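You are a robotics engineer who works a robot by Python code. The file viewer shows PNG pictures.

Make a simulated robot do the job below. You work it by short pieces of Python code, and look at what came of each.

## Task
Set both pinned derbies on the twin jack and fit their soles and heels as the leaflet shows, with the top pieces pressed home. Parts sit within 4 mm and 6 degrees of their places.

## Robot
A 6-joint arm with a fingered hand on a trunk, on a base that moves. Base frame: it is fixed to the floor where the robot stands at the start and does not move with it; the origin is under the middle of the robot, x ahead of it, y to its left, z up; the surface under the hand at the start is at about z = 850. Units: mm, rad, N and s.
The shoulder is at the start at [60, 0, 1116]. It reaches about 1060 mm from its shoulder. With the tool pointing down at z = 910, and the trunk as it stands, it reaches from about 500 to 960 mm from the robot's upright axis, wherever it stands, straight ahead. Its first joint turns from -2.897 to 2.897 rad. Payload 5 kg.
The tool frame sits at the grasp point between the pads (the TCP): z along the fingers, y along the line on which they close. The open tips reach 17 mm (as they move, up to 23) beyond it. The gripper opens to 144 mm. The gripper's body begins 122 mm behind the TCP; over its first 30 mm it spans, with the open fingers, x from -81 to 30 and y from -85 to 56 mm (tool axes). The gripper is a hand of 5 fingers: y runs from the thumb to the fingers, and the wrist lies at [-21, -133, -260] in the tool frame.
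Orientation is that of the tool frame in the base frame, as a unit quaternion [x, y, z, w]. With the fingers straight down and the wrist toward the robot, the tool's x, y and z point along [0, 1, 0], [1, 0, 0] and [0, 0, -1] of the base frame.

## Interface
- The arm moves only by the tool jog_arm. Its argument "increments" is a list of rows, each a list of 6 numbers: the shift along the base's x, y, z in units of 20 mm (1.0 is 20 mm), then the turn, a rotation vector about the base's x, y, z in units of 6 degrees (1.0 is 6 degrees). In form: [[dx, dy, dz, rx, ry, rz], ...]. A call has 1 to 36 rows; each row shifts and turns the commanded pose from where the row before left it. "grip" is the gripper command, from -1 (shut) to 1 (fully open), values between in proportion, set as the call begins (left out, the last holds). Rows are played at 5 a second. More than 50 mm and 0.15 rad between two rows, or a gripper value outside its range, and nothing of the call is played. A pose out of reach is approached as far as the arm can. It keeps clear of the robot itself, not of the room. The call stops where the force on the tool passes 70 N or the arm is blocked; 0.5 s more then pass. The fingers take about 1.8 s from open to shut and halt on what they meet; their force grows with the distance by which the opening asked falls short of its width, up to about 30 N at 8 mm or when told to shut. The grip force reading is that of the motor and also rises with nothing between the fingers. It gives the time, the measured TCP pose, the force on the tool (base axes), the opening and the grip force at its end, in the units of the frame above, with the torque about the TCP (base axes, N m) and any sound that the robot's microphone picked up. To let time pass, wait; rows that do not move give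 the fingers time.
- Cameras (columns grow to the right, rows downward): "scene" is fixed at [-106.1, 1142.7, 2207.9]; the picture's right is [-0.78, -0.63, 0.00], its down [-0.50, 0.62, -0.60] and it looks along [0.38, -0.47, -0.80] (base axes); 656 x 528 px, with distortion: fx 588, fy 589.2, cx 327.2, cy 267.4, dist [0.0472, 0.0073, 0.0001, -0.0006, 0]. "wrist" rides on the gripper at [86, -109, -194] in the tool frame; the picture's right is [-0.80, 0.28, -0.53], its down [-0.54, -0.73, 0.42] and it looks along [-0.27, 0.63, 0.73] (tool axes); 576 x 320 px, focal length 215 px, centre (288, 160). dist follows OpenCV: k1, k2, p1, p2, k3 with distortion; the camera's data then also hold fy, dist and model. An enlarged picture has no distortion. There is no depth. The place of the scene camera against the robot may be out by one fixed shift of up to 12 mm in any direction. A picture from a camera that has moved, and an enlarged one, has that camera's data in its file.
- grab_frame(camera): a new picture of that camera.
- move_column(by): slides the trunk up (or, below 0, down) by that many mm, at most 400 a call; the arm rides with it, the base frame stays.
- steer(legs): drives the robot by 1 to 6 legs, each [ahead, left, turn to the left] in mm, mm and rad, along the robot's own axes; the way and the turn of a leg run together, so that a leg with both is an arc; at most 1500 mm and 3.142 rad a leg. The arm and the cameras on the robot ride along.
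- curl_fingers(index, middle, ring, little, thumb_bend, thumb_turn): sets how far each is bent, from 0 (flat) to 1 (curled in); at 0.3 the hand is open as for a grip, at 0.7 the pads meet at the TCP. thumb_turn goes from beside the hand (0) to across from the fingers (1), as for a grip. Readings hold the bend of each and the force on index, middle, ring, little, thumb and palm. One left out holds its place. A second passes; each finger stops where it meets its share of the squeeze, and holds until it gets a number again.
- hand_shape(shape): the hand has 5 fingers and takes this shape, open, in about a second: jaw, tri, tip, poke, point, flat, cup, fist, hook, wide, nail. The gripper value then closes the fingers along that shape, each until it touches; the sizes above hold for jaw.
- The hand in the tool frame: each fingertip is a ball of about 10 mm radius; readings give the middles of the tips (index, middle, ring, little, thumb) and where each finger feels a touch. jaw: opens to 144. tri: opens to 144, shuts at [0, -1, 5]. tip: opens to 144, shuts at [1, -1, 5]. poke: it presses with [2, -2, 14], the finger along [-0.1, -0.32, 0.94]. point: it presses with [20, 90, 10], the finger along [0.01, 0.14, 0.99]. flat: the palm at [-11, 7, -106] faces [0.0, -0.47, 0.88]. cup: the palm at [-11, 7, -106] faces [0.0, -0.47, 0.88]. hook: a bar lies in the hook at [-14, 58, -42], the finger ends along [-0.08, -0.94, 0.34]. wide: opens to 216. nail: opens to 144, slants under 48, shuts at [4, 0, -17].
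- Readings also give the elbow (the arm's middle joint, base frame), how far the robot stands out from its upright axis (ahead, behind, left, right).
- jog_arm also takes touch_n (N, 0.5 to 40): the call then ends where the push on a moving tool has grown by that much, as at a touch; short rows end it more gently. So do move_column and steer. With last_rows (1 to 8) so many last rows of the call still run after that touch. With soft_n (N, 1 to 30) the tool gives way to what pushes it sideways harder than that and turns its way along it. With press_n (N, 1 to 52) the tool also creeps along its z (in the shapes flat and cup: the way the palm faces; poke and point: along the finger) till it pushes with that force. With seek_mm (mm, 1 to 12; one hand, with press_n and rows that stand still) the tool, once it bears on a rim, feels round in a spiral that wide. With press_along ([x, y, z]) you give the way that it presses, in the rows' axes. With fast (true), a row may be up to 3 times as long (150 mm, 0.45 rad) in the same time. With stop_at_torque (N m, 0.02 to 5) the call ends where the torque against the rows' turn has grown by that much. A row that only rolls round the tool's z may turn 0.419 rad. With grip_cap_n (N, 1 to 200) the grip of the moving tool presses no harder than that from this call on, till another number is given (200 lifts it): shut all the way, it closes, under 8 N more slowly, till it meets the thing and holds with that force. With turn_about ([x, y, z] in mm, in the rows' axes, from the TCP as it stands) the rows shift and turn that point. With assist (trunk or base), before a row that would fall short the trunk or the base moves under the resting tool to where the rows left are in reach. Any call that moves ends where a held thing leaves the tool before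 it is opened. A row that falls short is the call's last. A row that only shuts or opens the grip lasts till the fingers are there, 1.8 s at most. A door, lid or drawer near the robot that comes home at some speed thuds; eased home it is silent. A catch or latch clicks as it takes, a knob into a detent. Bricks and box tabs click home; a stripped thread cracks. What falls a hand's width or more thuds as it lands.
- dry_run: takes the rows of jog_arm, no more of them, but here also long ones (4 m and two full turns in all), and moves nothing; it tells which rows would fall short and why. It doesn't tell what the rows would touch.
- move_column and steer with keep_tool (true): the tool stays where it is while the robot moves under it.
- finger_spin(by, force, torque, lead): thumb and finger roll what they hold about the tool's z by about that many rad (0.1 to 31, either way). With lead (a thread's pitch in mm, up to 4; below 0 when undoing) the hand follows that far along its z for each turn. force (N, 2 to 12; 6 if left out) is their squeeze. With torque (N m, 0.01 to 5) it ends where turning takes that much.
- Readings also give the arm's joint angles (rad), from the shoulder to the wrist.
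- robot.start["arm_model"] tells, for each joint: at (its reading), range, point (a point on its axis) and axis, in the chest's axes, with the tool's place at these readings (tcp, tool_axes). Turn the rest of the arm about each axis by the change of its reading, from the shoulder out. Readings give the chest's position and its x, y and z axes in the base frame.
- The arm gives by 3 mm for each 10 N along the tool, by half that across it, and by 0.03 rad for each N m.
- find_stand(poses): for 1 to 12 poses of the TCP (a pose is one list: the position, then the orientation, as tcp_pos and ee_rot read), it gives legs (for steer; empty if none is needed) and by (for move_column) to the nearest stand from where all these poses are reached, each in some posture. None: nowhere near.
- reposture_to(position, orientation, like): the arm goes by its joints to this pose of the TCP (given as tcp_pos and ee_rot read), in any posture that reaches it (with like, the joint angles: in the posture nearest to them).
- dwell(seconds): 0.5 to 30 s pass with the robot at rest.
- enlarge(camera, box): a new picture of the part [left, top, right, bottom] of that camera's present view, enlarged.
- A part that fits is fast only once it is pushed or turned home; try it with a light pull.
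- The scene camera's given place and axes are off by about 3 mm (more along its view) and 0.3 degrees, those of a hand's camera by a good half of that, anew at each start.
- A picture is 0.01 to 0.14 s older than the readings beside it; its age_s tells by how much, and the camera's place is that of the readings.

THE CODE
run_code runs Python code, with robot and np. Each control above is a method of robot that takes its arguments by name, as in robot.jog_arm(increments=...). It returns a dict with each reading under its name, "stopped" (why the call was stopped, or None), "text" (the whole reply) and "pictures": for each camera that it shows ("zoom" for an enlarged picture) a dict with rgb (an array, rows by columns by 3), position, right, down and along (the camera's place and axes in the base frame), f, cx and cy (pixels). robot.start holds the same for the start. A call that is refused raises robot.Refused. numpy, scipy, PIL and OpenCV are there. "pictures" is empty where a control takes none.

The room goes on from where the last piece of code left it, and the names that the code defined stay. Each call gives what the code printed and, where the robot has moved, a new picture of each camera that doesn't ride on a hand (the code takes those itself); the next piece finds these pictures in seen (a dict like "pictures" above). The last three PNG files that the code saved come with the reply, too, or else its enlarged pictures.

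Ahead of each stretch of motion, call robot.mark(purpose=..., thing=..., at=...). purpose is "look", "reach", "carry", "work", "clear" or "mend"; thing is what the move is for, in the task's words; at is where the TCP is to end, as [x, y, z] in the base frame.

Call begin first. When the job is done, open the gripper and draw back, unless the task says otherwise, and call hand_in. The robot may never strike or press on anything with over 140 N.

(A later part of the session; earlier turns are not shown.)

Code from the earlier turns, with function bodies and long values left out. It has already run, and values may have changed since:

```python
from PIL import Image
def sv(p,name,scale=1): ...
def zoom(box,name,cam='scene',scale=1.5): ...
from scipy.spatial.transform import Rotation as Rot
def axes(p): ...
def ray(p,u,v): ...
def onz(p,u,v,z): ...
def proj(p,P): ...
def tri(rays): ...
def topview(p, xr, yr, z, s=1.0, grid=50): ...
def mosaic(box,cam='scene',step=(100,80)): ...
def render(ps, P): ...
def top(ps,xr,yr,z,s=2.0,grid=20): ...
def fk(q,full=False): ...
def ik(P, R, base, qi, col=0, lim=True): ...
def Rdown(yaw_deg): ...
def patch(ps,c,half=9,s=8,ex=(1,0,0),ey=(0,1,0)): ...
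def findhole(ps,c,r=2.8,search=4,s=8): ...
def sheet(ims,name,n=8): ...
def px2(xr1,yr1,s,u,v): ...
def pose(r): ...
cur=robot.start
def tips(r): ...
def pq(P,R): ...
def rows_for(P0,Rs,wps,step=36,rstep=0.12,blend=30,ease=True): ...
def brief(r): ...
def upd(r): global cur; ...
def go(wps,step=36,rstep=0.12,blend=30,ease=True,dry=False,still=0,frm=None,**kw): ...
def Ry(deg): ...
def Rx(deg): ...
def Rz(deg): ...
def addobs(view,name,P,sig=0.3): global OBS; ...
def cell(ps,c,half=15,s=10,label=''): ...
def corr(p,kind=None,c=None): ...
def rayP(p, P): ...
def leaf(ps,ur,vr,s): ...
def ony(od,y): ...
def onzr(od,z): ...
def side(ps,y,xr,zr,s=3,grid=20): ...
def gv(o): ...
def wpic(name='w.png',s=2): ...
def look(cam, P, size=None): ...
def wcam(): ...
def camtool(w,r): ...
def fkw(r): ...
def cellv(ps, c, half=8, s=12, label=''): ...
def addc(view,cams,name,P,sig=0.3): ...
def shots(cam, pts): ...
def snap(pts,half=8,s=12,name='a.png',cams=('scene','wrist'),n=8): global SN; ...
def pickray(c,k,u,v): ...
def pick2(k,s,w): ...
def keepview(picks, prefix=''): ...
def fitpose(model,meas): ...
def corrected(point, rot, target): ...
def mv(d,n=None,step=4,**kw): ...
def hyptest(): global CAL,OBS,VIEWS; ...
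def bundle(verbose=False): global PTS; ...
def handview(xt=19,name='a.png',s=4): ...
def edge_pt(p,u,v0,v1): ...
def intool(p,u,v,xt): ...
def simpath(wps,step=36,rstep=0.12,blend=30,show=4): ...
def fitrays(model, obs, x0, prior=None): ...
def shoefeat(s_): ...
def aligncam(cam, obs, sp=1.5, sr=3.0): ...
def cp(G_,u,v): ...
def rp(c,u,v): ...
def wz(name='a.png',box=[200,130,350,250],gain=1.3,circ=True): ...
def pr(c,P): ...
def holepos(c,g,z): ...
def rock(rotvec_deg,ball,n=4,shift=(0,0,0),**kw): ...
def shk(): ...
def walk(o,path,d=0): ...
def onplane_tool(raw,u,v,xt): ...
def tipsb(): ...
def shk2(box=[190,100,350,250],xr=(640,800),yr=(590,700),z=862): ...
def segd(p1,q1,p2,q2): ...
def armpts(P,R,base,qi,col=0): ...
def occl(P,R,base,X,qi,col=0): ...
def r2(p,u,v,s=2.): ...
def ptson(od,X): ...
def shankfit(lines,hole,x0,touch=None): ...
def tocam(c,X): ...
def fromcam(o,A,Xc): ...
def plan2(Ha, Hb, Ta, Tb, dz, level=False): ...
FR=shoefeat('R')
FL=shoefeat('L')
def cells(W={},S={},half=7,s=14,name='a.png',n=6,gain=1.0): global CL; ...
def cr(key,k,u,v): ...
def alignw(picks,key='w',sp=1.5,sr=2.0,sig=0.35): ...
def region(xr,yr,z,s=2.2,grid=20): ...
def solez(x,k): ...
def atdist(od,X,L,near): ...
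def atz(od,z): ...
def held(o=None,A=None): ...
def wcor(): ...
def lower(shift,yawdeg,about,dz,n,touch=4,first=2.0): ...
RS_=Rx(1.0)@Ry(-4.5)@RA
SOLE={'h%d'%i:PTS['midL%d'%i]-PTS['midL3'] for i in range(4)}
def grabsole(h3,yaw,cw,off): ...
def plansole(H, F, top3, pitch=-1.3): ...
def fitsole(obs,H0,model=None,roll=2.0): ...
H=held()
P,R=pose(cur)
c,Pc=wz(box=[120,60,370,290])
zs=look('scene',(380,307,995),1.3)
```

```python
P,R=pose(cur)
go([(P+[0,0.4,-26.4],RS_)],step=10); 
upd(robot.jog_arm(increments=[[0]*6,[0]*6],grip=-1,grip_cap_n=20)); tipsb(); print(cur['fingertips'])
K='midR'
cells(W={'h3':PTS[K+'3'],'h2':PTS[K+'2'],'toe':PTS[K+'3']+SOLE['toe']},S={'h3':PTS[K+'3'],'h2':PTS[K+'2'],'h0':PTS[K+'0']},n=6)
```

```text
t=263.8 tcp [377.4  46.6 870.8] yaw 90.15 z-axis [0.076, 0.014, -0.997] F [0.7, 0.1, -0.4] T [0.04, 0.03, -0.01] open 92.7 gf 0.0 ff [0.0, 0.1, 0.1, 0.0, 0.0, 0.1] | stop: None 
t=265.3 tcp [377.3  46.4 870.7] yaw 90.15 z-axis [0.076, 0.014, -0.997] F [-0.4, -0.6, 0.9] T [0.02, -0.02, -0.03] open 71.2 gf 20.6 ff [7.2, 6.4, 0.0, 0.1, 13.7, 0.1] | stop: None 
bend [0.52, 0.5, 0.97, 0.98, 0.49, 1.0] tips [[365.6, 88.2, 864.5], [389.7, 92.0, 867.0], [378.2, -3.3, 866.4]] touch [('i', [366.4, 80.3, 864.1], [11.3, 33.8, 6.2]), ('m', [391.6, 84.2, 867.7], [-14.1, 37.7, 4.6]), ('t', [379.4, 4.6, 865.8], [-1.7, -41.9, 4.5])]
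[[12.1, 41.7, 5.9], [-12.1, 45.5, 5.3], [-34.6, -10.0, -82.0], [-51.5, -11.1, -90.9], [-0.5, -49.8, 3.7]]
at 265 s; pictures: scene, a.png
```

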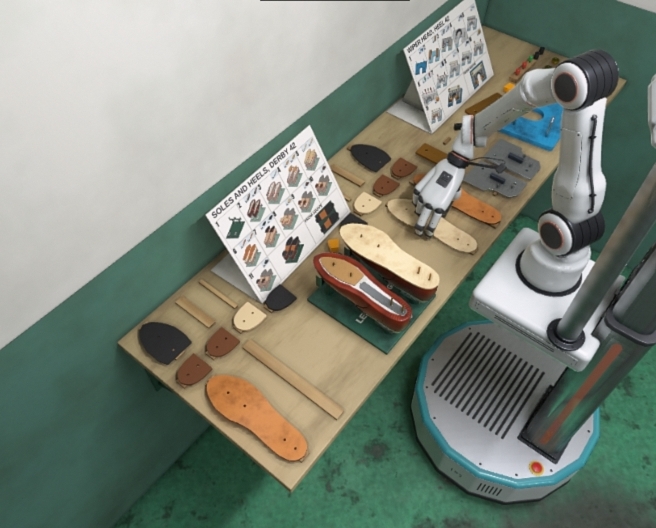

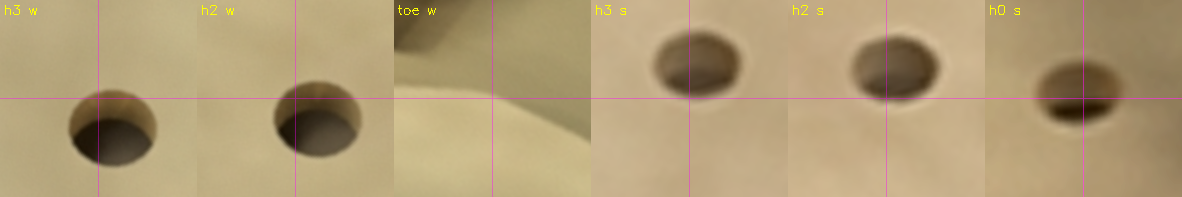

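```python
obs=[('h3',cr('w','h3',113,128),0.8),('h2',cr('w','h2',318,119),0.8),('toe',cr('w','toe',492,94),1.0),('h3',cr('s','h3',697,65),0.4),('h2',cr('s','h2',895,68),0.4),('h0',cr('s','h0',1079,93),0.4)]
H=fitsole(obs,PTS['midR3'])
def sag(H,deg,about):
    Rm=Ry(deg); return {k:about+Rm@(v-about) for k,v in H.items()}
P,R=pose(cur); H=sag(H,2.0,P-[0,0,4]); cw=CL['cam']['w'][0]; IH={k:tocam(cw,v) for k,v in H.items()}
Pn,Rn=plansole(H,FL,1021); print(Pn)
robot.mark(purpose='carry',thing='left midsole',at=[float(x) for x in Pn-[0,0,37]])
go([(P+[0,0,60],R),([368,140,1048],Rn),(Pn+[0,-45,24],Rn),(Pn,Rn)],step=32,blend=30); tipsb()
H=held(); print(H)
def solecells(H,F,half=7,s=14):
    cells(W={'h3':H['h3'],'h2':H['h2'],'toe':H['toe']},S={'h3':H['h3'],'h2':H['h2'],'h1':H['h1'],'h0':H['h0'],'toe':H['toe']},n=4,half=half,s=s)
solecells(H,FL,9,12)
c,Pc=wz('b.png',box=[60,60,440,320])
```

```text
pose [259.17  45.99 864.1   -0.02   0.14   0.61] sd [0.25 0.43 0.55 1.94 0.21 0.17] res [1.07, 0.96, 0.17, 0.19, 0.25, 0.09]
yaw -0.60 pitch -3.42 shift [-14.96 379.92 158.86]
[ 362.18  426.15 1030.52]
t=269.8 tcp [ 362.   425.1 1032.6] yaw 89.83 z-axis [0.134, 0.016, -0.991] F [0.0, -0.3, -0.3] T [0.02, -0.01, 0.02] open 69.2 gf 20.0 ff [10.0, 9.9, 0.1, 0.0, 19.5, 0.1] | stop: None 
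bend [0.53, 0.51, 1.0, 1.0, 0.51, 1.0] tips [[350.9, 465.5, 1025.6], [375.7, 470.5, 1030.0], [363.0, 375.4, 1027.7]] touch [('i', [352.2, 458.6, 1026.4], [10.7, 33.4, 5.4]), ('m', [376.3, 462.7, 1029.8], [-13.6, 37.6, 5.3]), ('t', [364.3, 382.4, 1028.1], [-1.9, -42.8, 4.1])]
{'h0': array([ 458.3 ,  426.22, 1034.64]), 'h1': array([ 402.2 ,  426.11, 1035.76]), 'h2': array([ 276.07,  425.63, 1022.97]), 'h3': array([ 243.02,  425.54, 1022.92]), 'toe': array([ 524.15,  426.46, 1027.51])}
tcp by camera [ 361.52  426.49 1032.75]
at 270 s; pictures: scene, a.png, b.png
```

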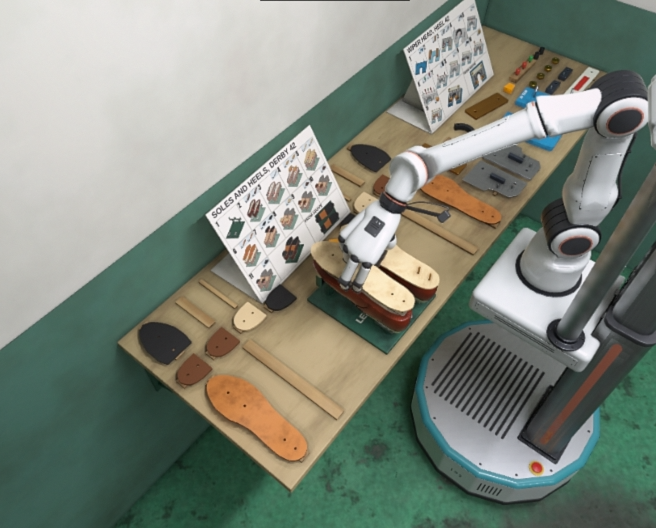

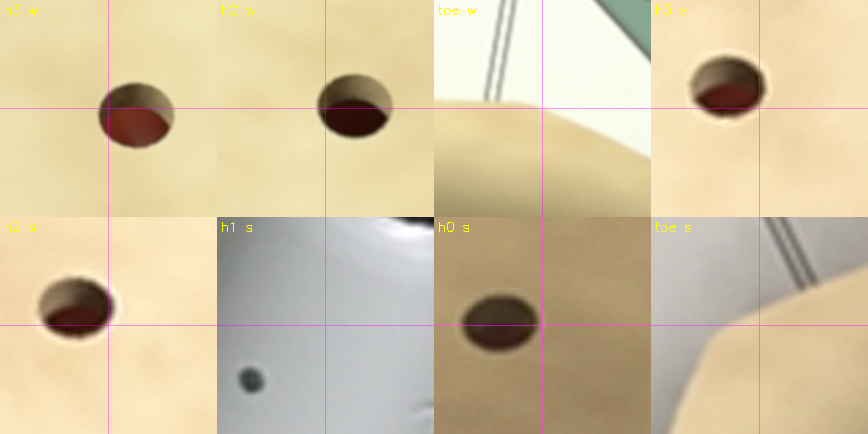

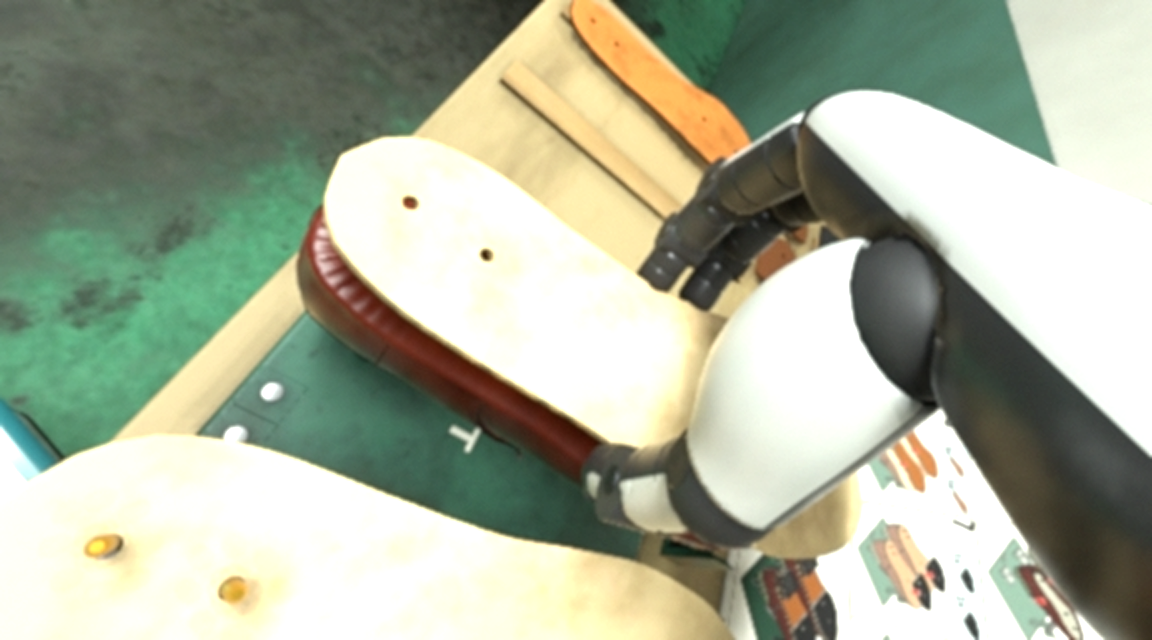

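```python
raw_=[('h3','w',cr('w','h3',136,115),0.35),('h2','w',cr('w','h2',355,105),0.35),('toe','w',cr('w','toe',532,104),0.7),('h3','s',cr('s','h3',728,86),0.3),('h2','s',cr('s','h2',77,307),0.3),('h0','s',cr('s','h0',499,322),0.3),('toe','s',cr('s','toe',715,332),0.6)]
cells(W={'Rt3':FR['t3'],'Rt2':FR['t2']},S={'Rt3':FR['t3'],'Rt2':FR['t2']},gain=0.8)
```

```text
at 270 s; pictures: a.png
```

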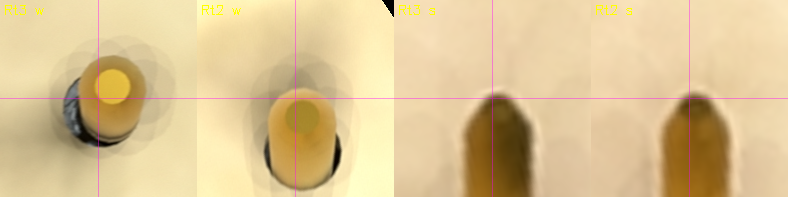

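```python
for k,uv in (('Rt3',(499,104)),('Rt2',(695,104))):
    Q=atz(cr('s',k,*uv),CL['P']['s',k][2]); print(k,Q-CL['P']['s',k]); CL['P']['w',k]=Q
mw,ow,Aw=alignw({'Rt3':(112,86),'Rt2':(302,117)},sp=1.5,sr=1.0)
obs=[(k,(mw(od) if c_=='w' else od),s_) for k,c_,od,s_ in raw_]
H=fitsole(obs,H['h3']); IH={k:Aw@(v-ow) for k,v in H.items()}
for i in range(4): print(i,H['h%d'%i]-FL['t%d'%i])
```

```text
Rt3 [-0.67  0.31  0.  ]
Rt2 [-0.61  0.32  0.  ]
align [ 0.7   0.32  0.24  0.03 -0.06  0.01] res [0.06 0.1 ]
pose [ 246.13  425.1  1023.65    0.05   -0.77    0.76] sd [0.16 0.2  0.33 1.76 0.14 0.1 ] res [0.01, 0.09, 0.11, 0.03, 0.12, 0.16, 0.24]
0 [ 1.72  1.01 29.2 ]
1 [ 1.84  0.06 29.43]
2 [ 1.72 -1.41 11.07]
3 [ 1.82 -1.79 11.21]
at 270 s; pictures: none, as the robot has not moved
```

```python
def sethome(H,F,top3,dz,n,touch=4):
    Pn,Rn=plansole(H,F,top3); P,R=pose(cur)
    rows=rows_for(P,R,[(Pn,Rn)],3,0.02,1,False)+[[0]*6]+[[0,0,-dz/n/20,0,0,0]]*n
    return upd(robot.jog_arm(increments=rows,touch_n=touch))
sethome(H,FL,1019.5,20,6); tipsb()
H=held(); print(H); solecells(H,FL,9,12)
```

```text
yaw -0.75 pitch -0.51 shift [-1.78  0.53 -3.24]
t=272.1 tcp [ 360.2  427.1 1006.9] yaw 89.01 z-axis [0.144, 0.009, -0.99] F [0.0, -0.9, -1.3] T [-0.04, 0.03, 0.09] open 69.2 gf 19.8 ff [9.4, 9.4, 0.1, 0.0, 19.0, 0.1] | stop: None 
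bend [0.53, 0.51, 1.0, 1.0, 0.5, 1.0] tips [[349.8, 467.6, 999.6], [374.6, 472.3, 1004.2], [360.2, 377.5, 1002.0]] touch [('i', [350.7, 460.0, 999.8], [11.0, 32.6, 6.0]), ('m', [375.9, 464.6, 1004.6], [-14.5, 37.7, 4.9]), ('t', [362.7, 384.7, 1001.2], [-2.5, -42.4, 5.6])]
{'h0': array([ 459.63,  427.56, 1011.14]), 'h1': array([ 403.53,  427.71, 1012.03]), 'h2': array([277.45, 427.72, 998.71]), 'h3': array([244.4 , 427.77, 998.53]), 'toe': array([ 525.51,  427.46, 1004.28])}
at 272 s; pictures: scene, a.png
```

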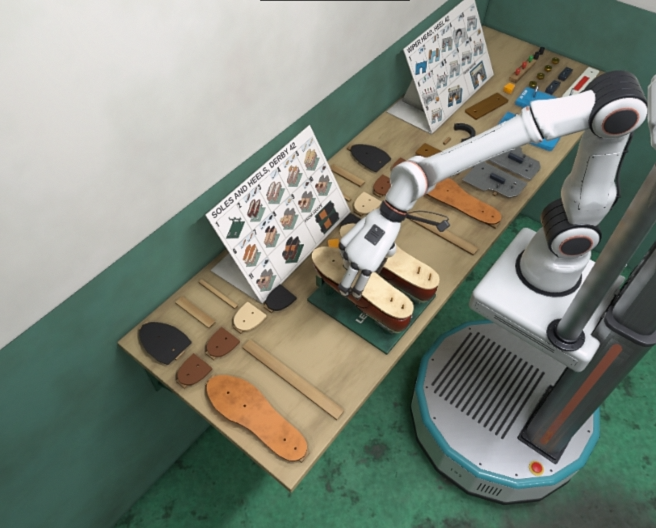

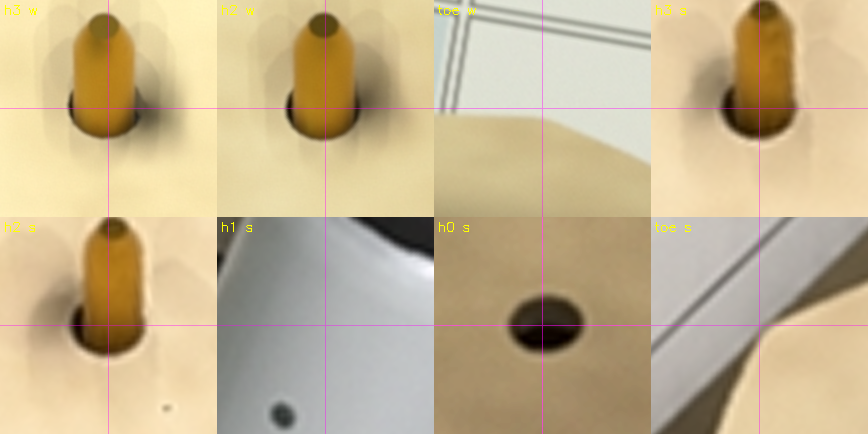

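```python
lower((0,-0.7),0,[350,427,1000],17,5,touch=5,first=2); tipsb()
zs=look('scene',(380,427,995),1.3); sv(zs,'a.png',1.5)
```

```text
t=274.2 tcp [360.2 426.1 994.1] yaw 88.90 z-axis [0.144, 0.009, -0.99] F [0.2, 0.1, 0.9] T [0.03, 0.0, -0.01] open 69.1 gf 20.0 ff [9.6, 10.2, 0.1, 0.1, 19.7, 0.0] | stop: stopped in row 6: the force on the tool changed by as much as was asked; the commanded pose now lies on the row's line, as far along as the tool got 
bend [0.53, 0.51, 1.0, 1.0, 0.51, 1.0] tips [[348.6, 466.4, 986.6], [373.8, 471.2, 991.1], [360.0, 375.6, 989.3]] touch [('i', [349.7, 459.5, 986.8], [12.1, 33.1, 6.0]), ('m', [375.3, 463.5, 991.5], [-13.8, 37.7, 5.1]), ('t', [362.5, 383.3, 989.6], [-2.5, -42.8, 4.4])]
at 274 s; pictures: scene, a.png
```

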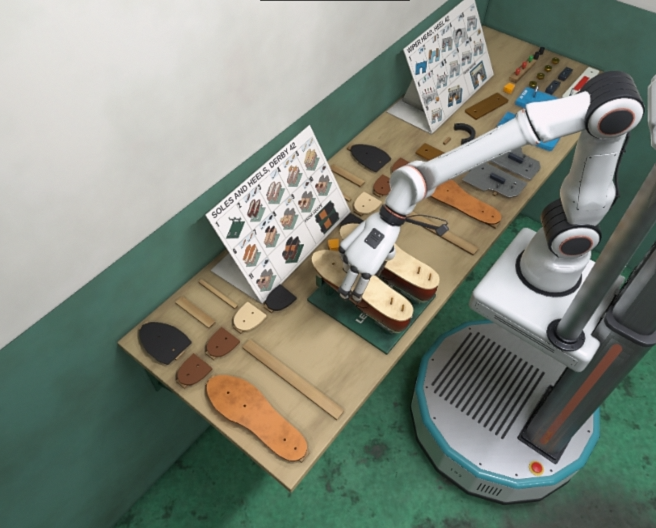

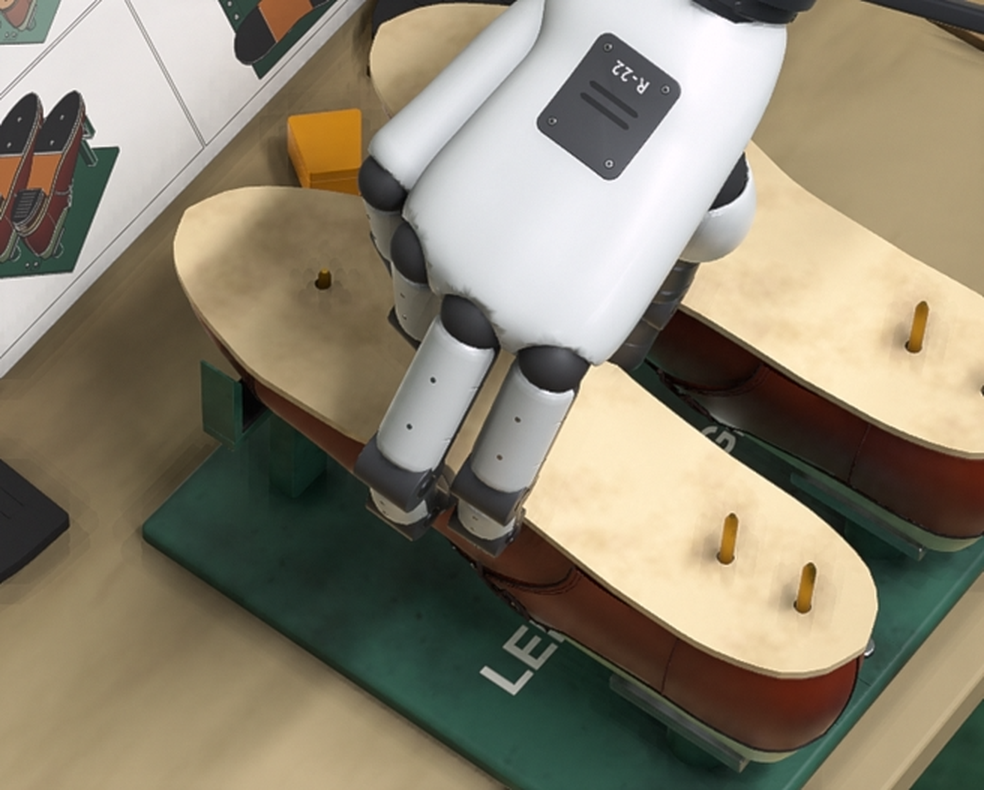

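```python
robot.mark(purpose='clear',thing='left midsole',at=[360,426,1040])
upd(robot.jog_arm(increments=[[0]*6,[0]*6],grip=gv(82)))
robot.mark(purpose='reach',thing='left outsole',at=[379,817,871])
P,R=pose(cur)
go([(P+[0,0,50],R),([372,620,1030],RS_),([379,817,945],RS_),([379,817,897],RS_)],step=38,blend=30,grip=gv(92))
c,Pc=wz(box=[120,60,370,290])
Image.fromarray(top(c,(220,440),(750,890),868,4,10)).save('b.png')
zs=look('scene',(380,367,995),1.5); sv(zs,'c.png',1.5)
```

```text
t=275.9 tcp [360.2 426.  993.8] yaw 88.90 z-axis [0.144, 0.009, -0.99] F [0.2, -0.7, -0.4] T [0.05, -0.01, -0.01] open 82.4 gf 0.1 ff [0.0, 0.0, 0.0, 0.0, 0.2, 0.0] | stop: None 
t=280.0 tcp [379.3 817.4 894.9] yaw 90.05 z-axis [0.08, 0.02, -0.997] F [0.0, 0.1, -0.5] T [0.03, 0.0, 0.0] open 89.7 gf 0.1 ff [0.0, 0.0, 0.0, 0.0, 0.0, 0.0] | stop: None 
tcp by camera [379.61 818.48 895.92]
at 280 s; pictures: scene, a.png, b.png, c.png
```

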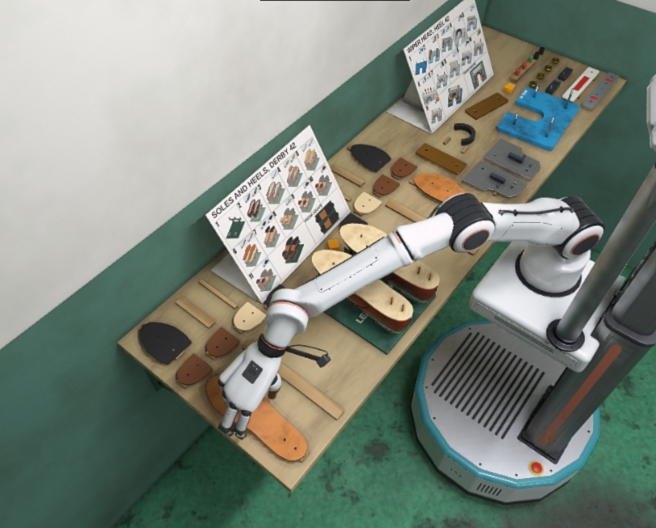

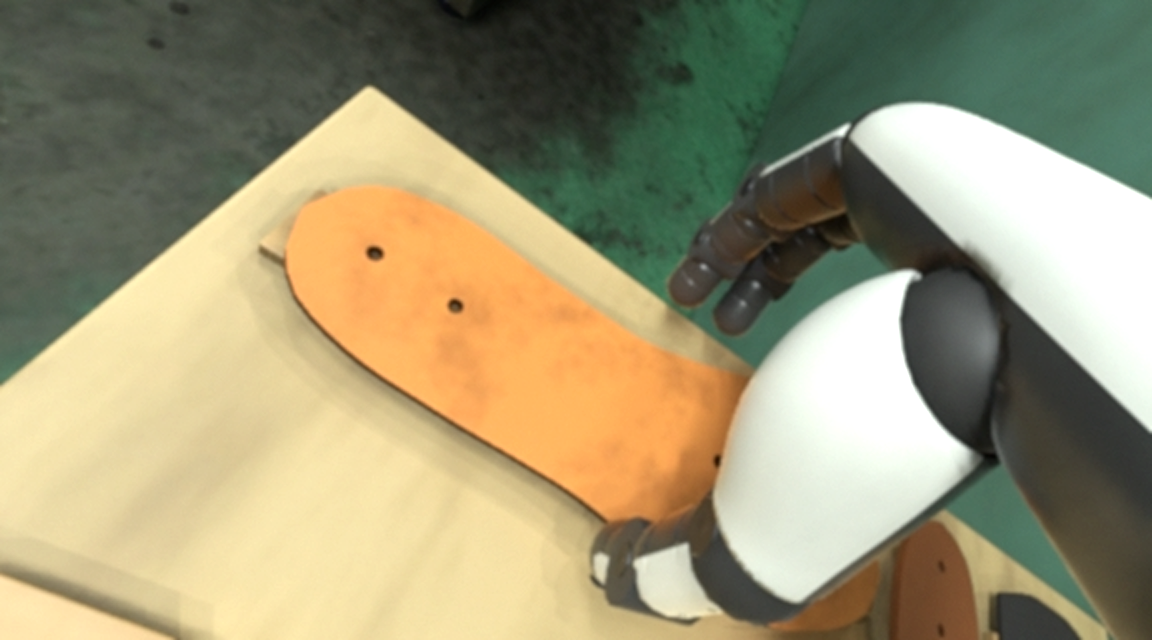

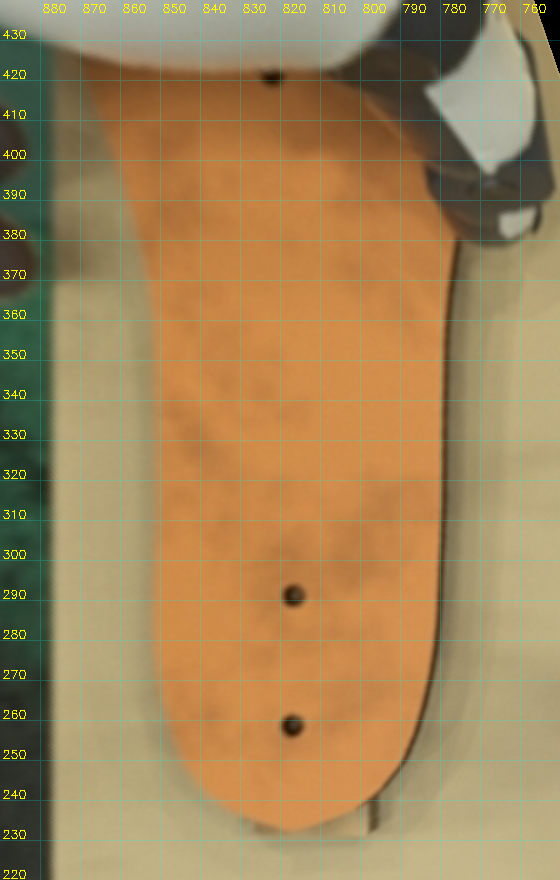

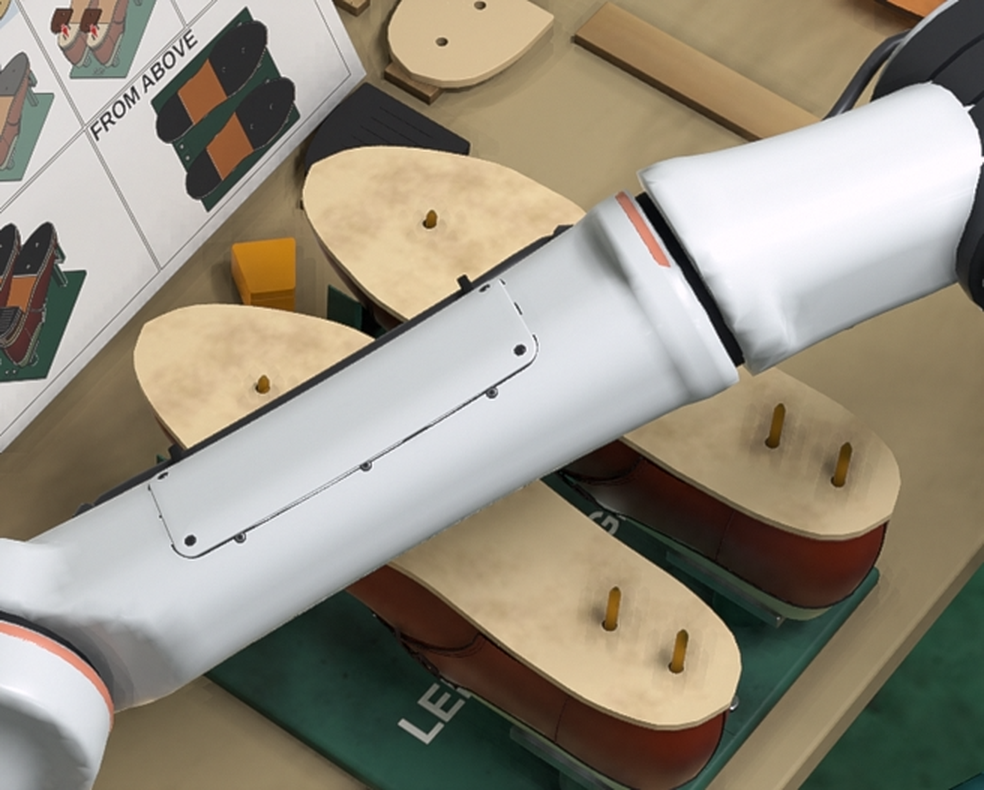

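```python
P,R=pose(cur)
go([(P+[0,-2.6,-24.2],RS_)],step=10); 
upd(robot.jog_arm(increments=[[0]*6,[0]*6],grip=-1,grip_cap_n=24)); tipsb(); print(cur['fingertips'],cur['elbow'])
K='outL'
cells(W={'h3':PTS[K+'3'],'h2':PTS[K+'2'],'toe':PTS[K+'3']+SOLE['toe']},S={'h3':PTS[K+'3'],'h2':PTS[K+'2'],'toe':PTS[K+'3']+SOLE['toe']},n=6)
```

```text
t=281.2 tcp [378.7 815.3 872.4] yaw 90.15 z-axis [0.078, 0.018, -0.997] F [-0.4, 0.1, 0.9] T [-0.03, 0.0, 0.01] open 89.7 gf 0.1 ff [0.0, 0.0, 0.0, 0.0, 0.0, 0.1] | stop: None 
t=282.7 tcp [378.8 815.1 872.5] yaw 90.15 z-axis [0.078, 0.018, -0.997] F [-1.0, -1.2, 0.3] T [-0.03, 0.02, 0.01] open 72.0 gf 23.9 ff [10.7, 10.6, 0.0, 0.0, 21.6, 0.1] | stop: None 
bend [0.51, 0.49, 0.97, 0.98, 0.5, 1.0] tips [[367.6, 858.1, 866.1], [391.1, 863.4, 869.4], [379.5, 767.2, 867.2]] touch [('i', [367.1, 851.6, 866.1], [12.1, 36.4, 6.1]), ('m', [392.9, 856.6, 869.2], [-13.9, 41.4, 5.1]), ('t', [380.3, 774.8, 867.6], [-1.1, -40.4, 4.3])]
[[11.6, 42.9, 6.3], [-12.1, 48.2, 4.9], [-36.1, -9.7, -82.3], [-51.3, -10.8, -91.8], [-0.2, -48.0, 4.5]] [185.8, 335.5, 1262.7]
at 283 s; pictures: scene, a.png
```

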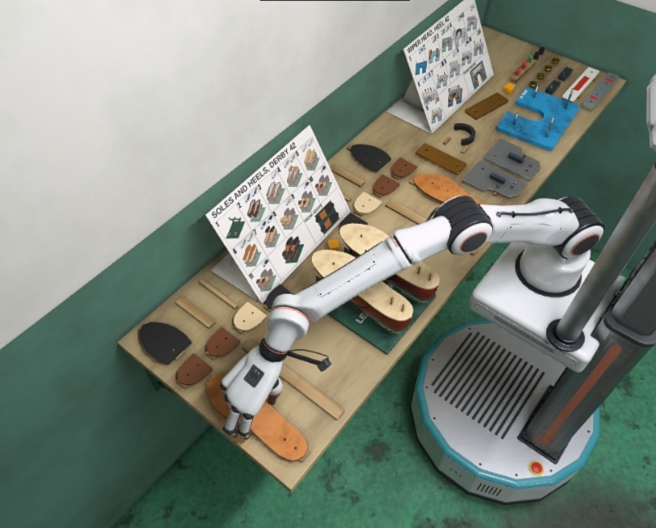

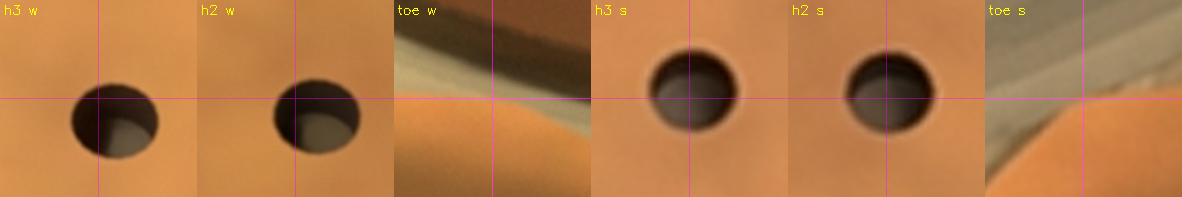

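```python
def inhand_bench(picks,zs_):
    # wrist rays cut at the known heights give the part in the camera's own frame
    Q={k:atz(cr('w',k,*uv),zs_[k]) for k,uv in picks.items()}
    u=Q['toe']-Q['h3']; yaw=np.degrees(np.arctan2(u[1],u[0])); print(Q,yaw)
    return {k:Q['h3']+Rz(yaw)@v for k,v in SOLE.items()}
H=inhand_bench({'h3':(115,121),'toe':(500,100)},{'h3':PTS['outL3'][2],'toe':PTS['outL3'][2]-0.9})
P,R=pose(cur); H=sag(H,2.0,P-[0,0,4]); cw=CL['cam']['w'][0]; IH={k:tocam(cw,v) for k,v in H.items()}
Pn,Rn=plansole(H,FL,1022); print(Pn)
robot.mark(purpose='carry',thing='left outsole',at=[float(x) for x in Pn-[0,0,34]])
go([(P+[0,0,50],R),([368,590,1045],Rn),(Pn+[0,45,22],Rn),(Pn,Rn)],step=34,blend=30); tipsb()
H=held(); print(H)
def solecells(H,ref,half=9,s=12):
    cells(W={'h3':H['h3'],'h2':H['h2'],'toe':H['toe'],**ref},S={'h3':H['h3'],'h2':H['h2'],'h0':H['h0'],'toe':H['toe']},n=5,half=half,s=s)
FR['t3']=FR['t3']+[-0.5,0.25,0]; FR['t2']=FR['t2']+[-0.5,0.25,0]
solecells(H,{'Rt3':FR['t3'],'Rt2':FR['t2']})
```

```text
{'h3': array([260.5 , 818.07, 864.68]), 'toe': array([540.05, 818.89, 863.78])} 0.16874992481385107
yaw -0.15 pitch -3.28 shift [ -16.25 -391.37  159.02]
[ 362.34  423.68 1032.45]
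t=286.4 tcp [ 361.5  422.3 1032.2] yaw 90.08 z-axis [0.132, 0.02, -0.991] F [-0.7, 0.6, -1.4] T [-0.02, 0.01, 0.03] open 69.9 gf 24.2 ff [11.7, 11.1, 0.1, 0.0, 22.6, 0.1] | stop: None 
bend [0.52, 0.49, 1.0, 1.0, 0.5, 1.0] tips [[349.7, 464.5, 1025.2], [373.5, 470.0, 1028.8], [362.3, 373.8, 1027.3]] touch [('i', [350.3, 457.6, 1025.7], [12.0, 35.2, 5.7]), ('m', [374.9, 461.9, 1028.5], [-12.7, 39.5, 6.2]), ('t', [364.4, 381.1, 1025.9], [-2.1, -41.3, 5.8])]
{'h0': array([ 457.15,  426.29, 1033.12]), 'h1': array([ 401.05,  426.12, 1034.19]), 'h2': array([ 274.93,  425.53, 1021.29]), 'h3': array([ 241.88,  425.4 , 1021.22]), 'toe': array([ 523.  ,  426.6 , 1026.04])}
at 286 s; pictures: scene, a.png
```

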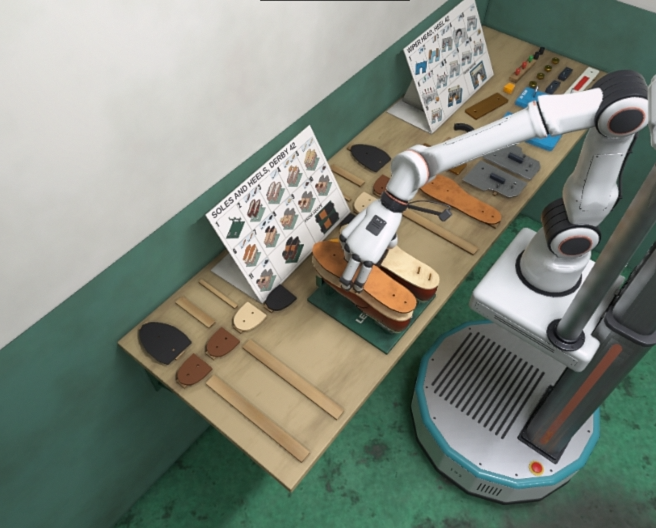

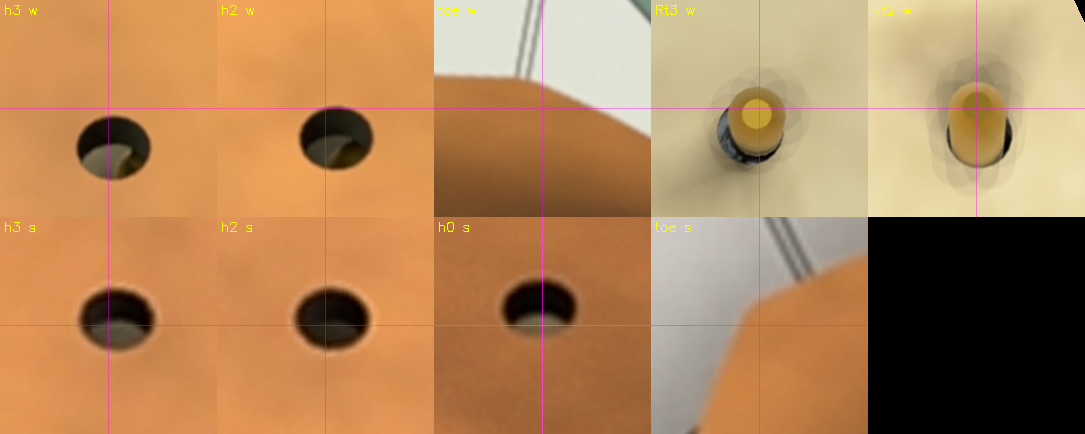

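```python
def solefit(w,s,ref,F):
    global H,IH
    mw,ow,Aw=alignw(ref,sp=1.5,sr=1.0)
    obs=[(k,mw(cr('w',k,*uv)),0.7 if k=='toe' else 0.35) for k,uv in w.items()]+[(k,cr('s',k,*uv),0.6 if k=='toe' else 0.3) for k,uv in s.items()]
    H=fitsole(obs,H['h3']); IH={k:Aw@(v-ow) for k,v in H.items()}
    for i in range(4): print(i,H['h%d'%i]-F['t%d'%i])
solefit({'h3':(114,148),'h2':(336,138),'toe':(533,80)},{'h3':(117,319),'h2':(332,319),'h0':(539,308),'toe':(749,306)},{'Rt3':(757,114),'Rt2':(977,106)},FL)
```

```text
align [-0.34  0.03  0.44  0.    0.03  0.02] res [0.18 0.16]
pose [ 242.22  423.2  1018.99    0.4    -2.3     0.92] sd [0.16 0.2  0.33 1.76 0.14 0.11] res [0.04, 0.09, 0.56, 0.11, 0.07, 0.27, 0.15]
0 [-2.55 -0.39 30.33]
1 [-2.44 -1.5  29.05]
2 [-2.19 -3.23  7.31]
3 [-2.09 -3.7   6.56]
at 286 s; pictures: none, as the robot has not moved
```

```python
sethome(H,FL,1019.3,19,6); tipsb()
H=held(); print(H); solecells(H,{'Rt3':FR['t3'],'Rt2':FR['t2']})
```

```text
yaw -0.88 pitch 1.03 shift [ 2.32  2.21 -1.52]
t=288.6 tcp [ 364.4  425.2 1011. ] yaw 89.25 z-axis [0.118, 0.015, -0.993] F [-2.0, 0.4, -0.3] T [-0.01, 0.05, -0.01] open 69.8 gf 24.1 ff [12.0, 10.8, 0.0, 0.1, 22.7, 0.0] | stop: None 
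bend [0.52, 0.49, 1.0, 1.0, 0.5, 1.0] tips [[353.1, 467.6, 1004.1], [377.0, 472.7, 1007.3], [362.7, 376.3, 1006.5]] touch [('i', [353.6, 460.9, 1004.2], [12.1, 35.4, 6.0]), ('m', [378.6, 465.2, 1007.0], [-13.0, 40.1, 6.2]), ('t', [365.7, 384.8, 1005.1], [-1.2, -40.5, 5.4])]
{'h0': array([ 461.18,  426.61, 1014.34]), 'h1': array([ 405.08,  426.67, 1015.21]), 'h2': array([ 279.  ,  426.62, 1001.87]), 'h3': array([ 245.96,  426.63, 1001.68]), 'toe': array([ 527.06,  426.67, 1007.49])}
at 289 s; pictures: scene, a.png
```

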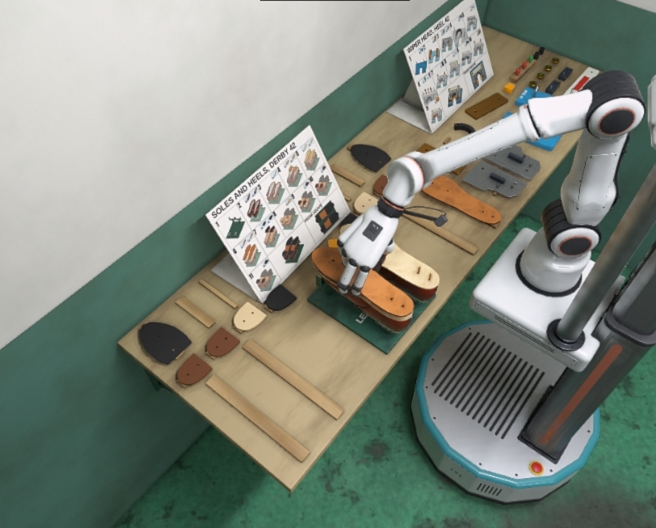

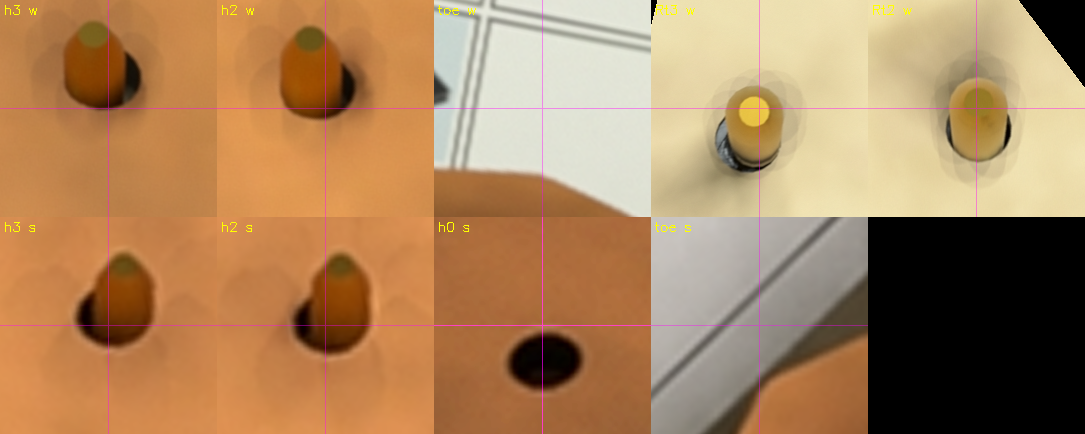

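```python
solefit({'h3':(103,77),'h2':(317,88),'toe':(545,177)},{'h3':(115,316),'h2':(331,322),'h0':(545,361),'toe':(768,376)},{'Rt3':(754,111),'Rt2':(979,102)},FL)
```

```text
align [-0.38  0.32  0.05  0.03  0.03  0.02] res [0.09 0.1 ]
pose [ 244.96  427.73 1005.23   -0.44    0.63   -0.18] sd [0.16 0.2  0.33 1.75 0.14 0.1 ] res [0.13, 0.07, 0.16, 0.17, 0.05, 0.09, 0.15]
0 [0.75 0.13 5.54]
1 [0.93 0.12 7.13]
2 [ 0.54  0.66 -8.14]
3 [ 0.65  0.83 -7.2 ]
at 289 s; pictures: none, as the robot has not moved
```

```python
Pn,Rn=corrected(H['h1'],Rot.from_rotvec([0,-1.2,0],degrees=True),H['h1']+[-1.0,-0.4,-1.0]); P,R=pose(cur)
rows=rows_for(P,R,[(Pn,Rn)],3,0.02,1,False)+[[0,0,-3/20,0,0,0]]*5
upd(robot.jog_arm(increments=rows,touch_n=6)); tipsb()
zs=look('scene',(380,427,995),1.3); sv(zs,'a.png',1.5)
```

```text
t=290.7 tcp [363.6 424.7 999.4] yaw 89.26 z-axis [0.138, 0.015, -0.99] F [-1.3, -0.4, 0.4] T [-0.03, 0.0, -0.04] open 69.9 gf 24.4 ff [11.5, 11.8, 0.1, 0.1, 23.0, 0.0] | stop: stopped in row 7: the force on the tool changed by as much as was asked; the commanded pose now lies on the row's line, as far along as the tool got 
bend [0.52, 0.5, 1.0, 1.0, 0.5, 1.0] tips [[352.0, 467.8, 993.2], [377.9, 471.6, 996.3], [363.9, 375.4, 994.8]] touch [('i', [353.1, 459.7, 993.2], [11.8, 34.8, 5.2]), ('m', [379.2, 464.5, 997.0], [-14.5, 40.0, 5.1]), ('t', [364.5, 384.1, 994.1], [-0.8, -40.7, 4.8])]
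at 291 s; pictures: scene, a.png
```

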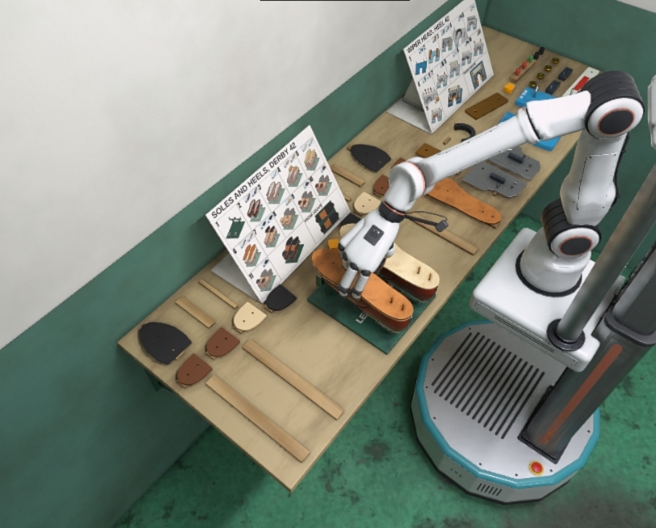

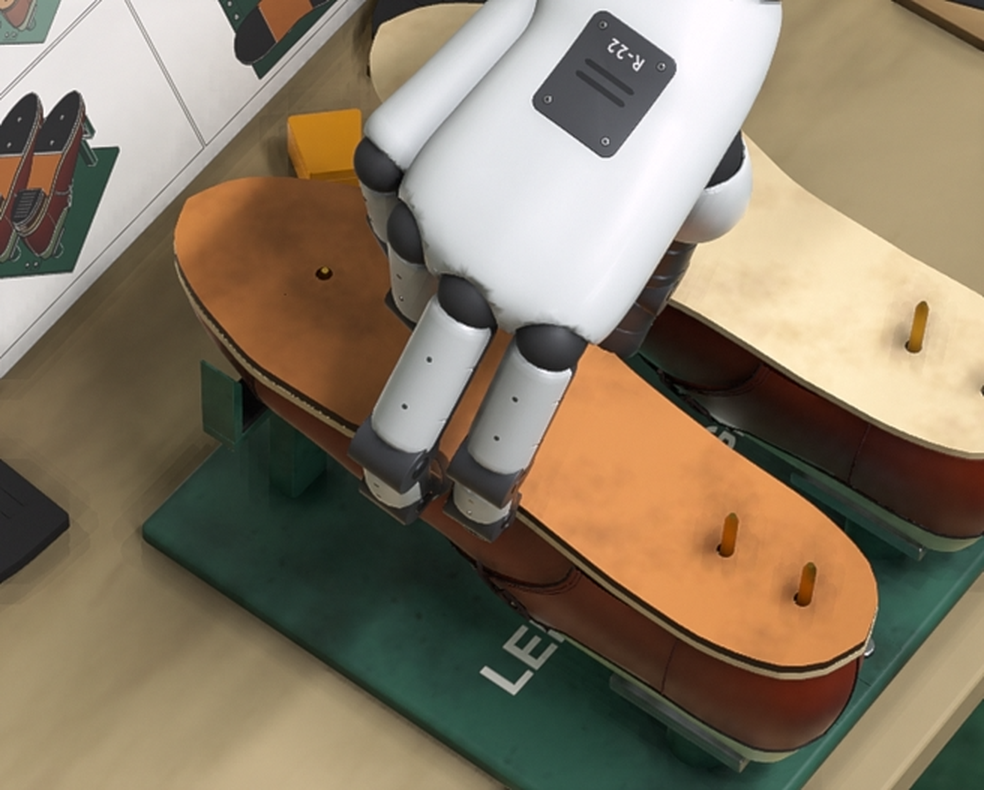

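```python
robot.mark(purpose='clear',thing='left outsole',at=[364,425,1045])
upd(robot.jog_arm(increments=[[0]*6,[0]*6],grip=gv(83)))
P,R=pose(cur)
wps=[(P+[0,0,48],R),([372,180,1040],RS_),([377,-91,945],RS_),([377,-91,897],RS_),([377,-91,871],RS_)]
simpath(wps,step=38,show=3)
```

```text
t=292.4 tcp [363.8 424.8 999. ] yaw 89.26 z-axis [0.138, 0.015, -0.99] F [0.5, -0.7, -0.5] T [0.0, 0.0, 0.02] open 83.0 gf 0.0 ff [0.0, 0.0, 0.1, 0.1, 0.0, 0.0] | stop: None 
0 [ 363.8   424.8  1017.17] [-0.64 -0.02  0.    2.17  0.63  0.71 -1.73] 0.0
3 [ 366.45  345.66 1044.74] [-0.45 -0.15  0.    2.24  0.54  0.93 -1.88] 0.0
6 [ 370.1   236.73 1041.62] [-0.15 -0.21  0.    2.3   0.46  1.18 -2.19] 0.0
9 [ 372.91  130.69 1022.71] [ 0.16 -0.16  0.    2.31  0.35  1.38 -2.51] 0.0
12 [374.81  27.8  986.65] [ 0.43 -0.02  0.    2.26  0.25  1.46 -2.79] 0.0
15 [376.67 -72.89 949.02] [ 0.65  0.19  0.    2.13  0.15  1.51 -2.98] 0.0
16 [376.97 -89.51 924.47] [ 0.67  0.25  0.    2.11  0.16  1.47 -3.  ] 3.0
17 [377.   -91.   889.17] [ 0.66  0.32  0.    2.11  0.2   1.38 -3.  ] 6.6
18 [377. -91. 871.] [ 0.66  0.36  0.    2.12  0.22  1.33 -3.  ] 8.6
max joint step 0.10730938593437708
at 292 s; pictures: scene
```

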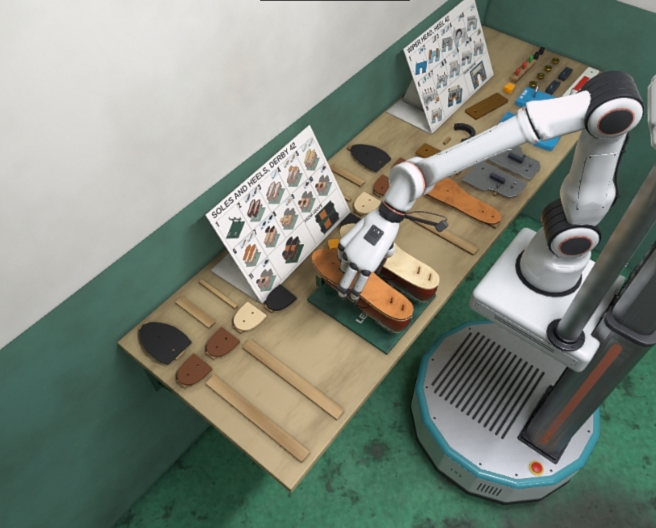

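```python
robot.mark(purpose='reach',thing='right outsole',at=[377,-91,871])
go([(P+[0,0,48],R),([372,260,1042],RS_)],step=38,blend=30,grip=gv(92))
upd(robot.steer(legs=[[0,-85,0]])); print(cur['robot x, y, heading'])
go([([377,-91,945],RS_),([377,-91,897],RS_)],step=38,blend=30); print(cur['joint angles'])
c,Pc=wz(box=[120,60,370,290])
Image.fromarray(top(c,(220,440),(-160,-20),868,4,10)).save('b.png')
zs=look('scene',(380,427,995),1.3); sv(zs,'c.png',1.5)
```

```text
t=295.1 tcp [ 372.9  261.3 1042.9] yaw 89.71 z-axis [0.082, 0.022, -0.996] F [0.9, 0.6, 0.2] T [0.01, 0.0, 0.01] open 90.1 gf 0.0 ff [0.0, 0.1, 0.0, 0.1, 0.1, 0.0] | stop: None 
t=296.2 tcp [ 374.9  174.2 1044.3] yaw 89.82 z-axis [0.084, 0.022, -0.996] F [0.2, 2.1, -0.1] T [-0.07, 0.01, 0.0] open 90.4 gf 0.0 ff [0.0, 0.0, 0.0, 0.1, 0.0, 0.0] | stop: None 
[-33.1, -33.1, 0.007]
t=299.2 tcp [377.7 -92.  894.2] yaw 89.70 z-axis [0.078, 0.018, -0.997] F [0.5, 0.2, 0.3] T [0.0, -0.01, 0.01] open 90.4 gf 0.1 ff [0.0, 0.0, 0.1, 0.0, 0.0, 0.0] | stop: None 
[0.513, 0.218, 0.0, 2.257, 0.347, 1.276, -2.925]
tcp by camera [377.11 -90.26 895.22]
at 299 s; pictures: scene, a.png, b.png, c.png
```

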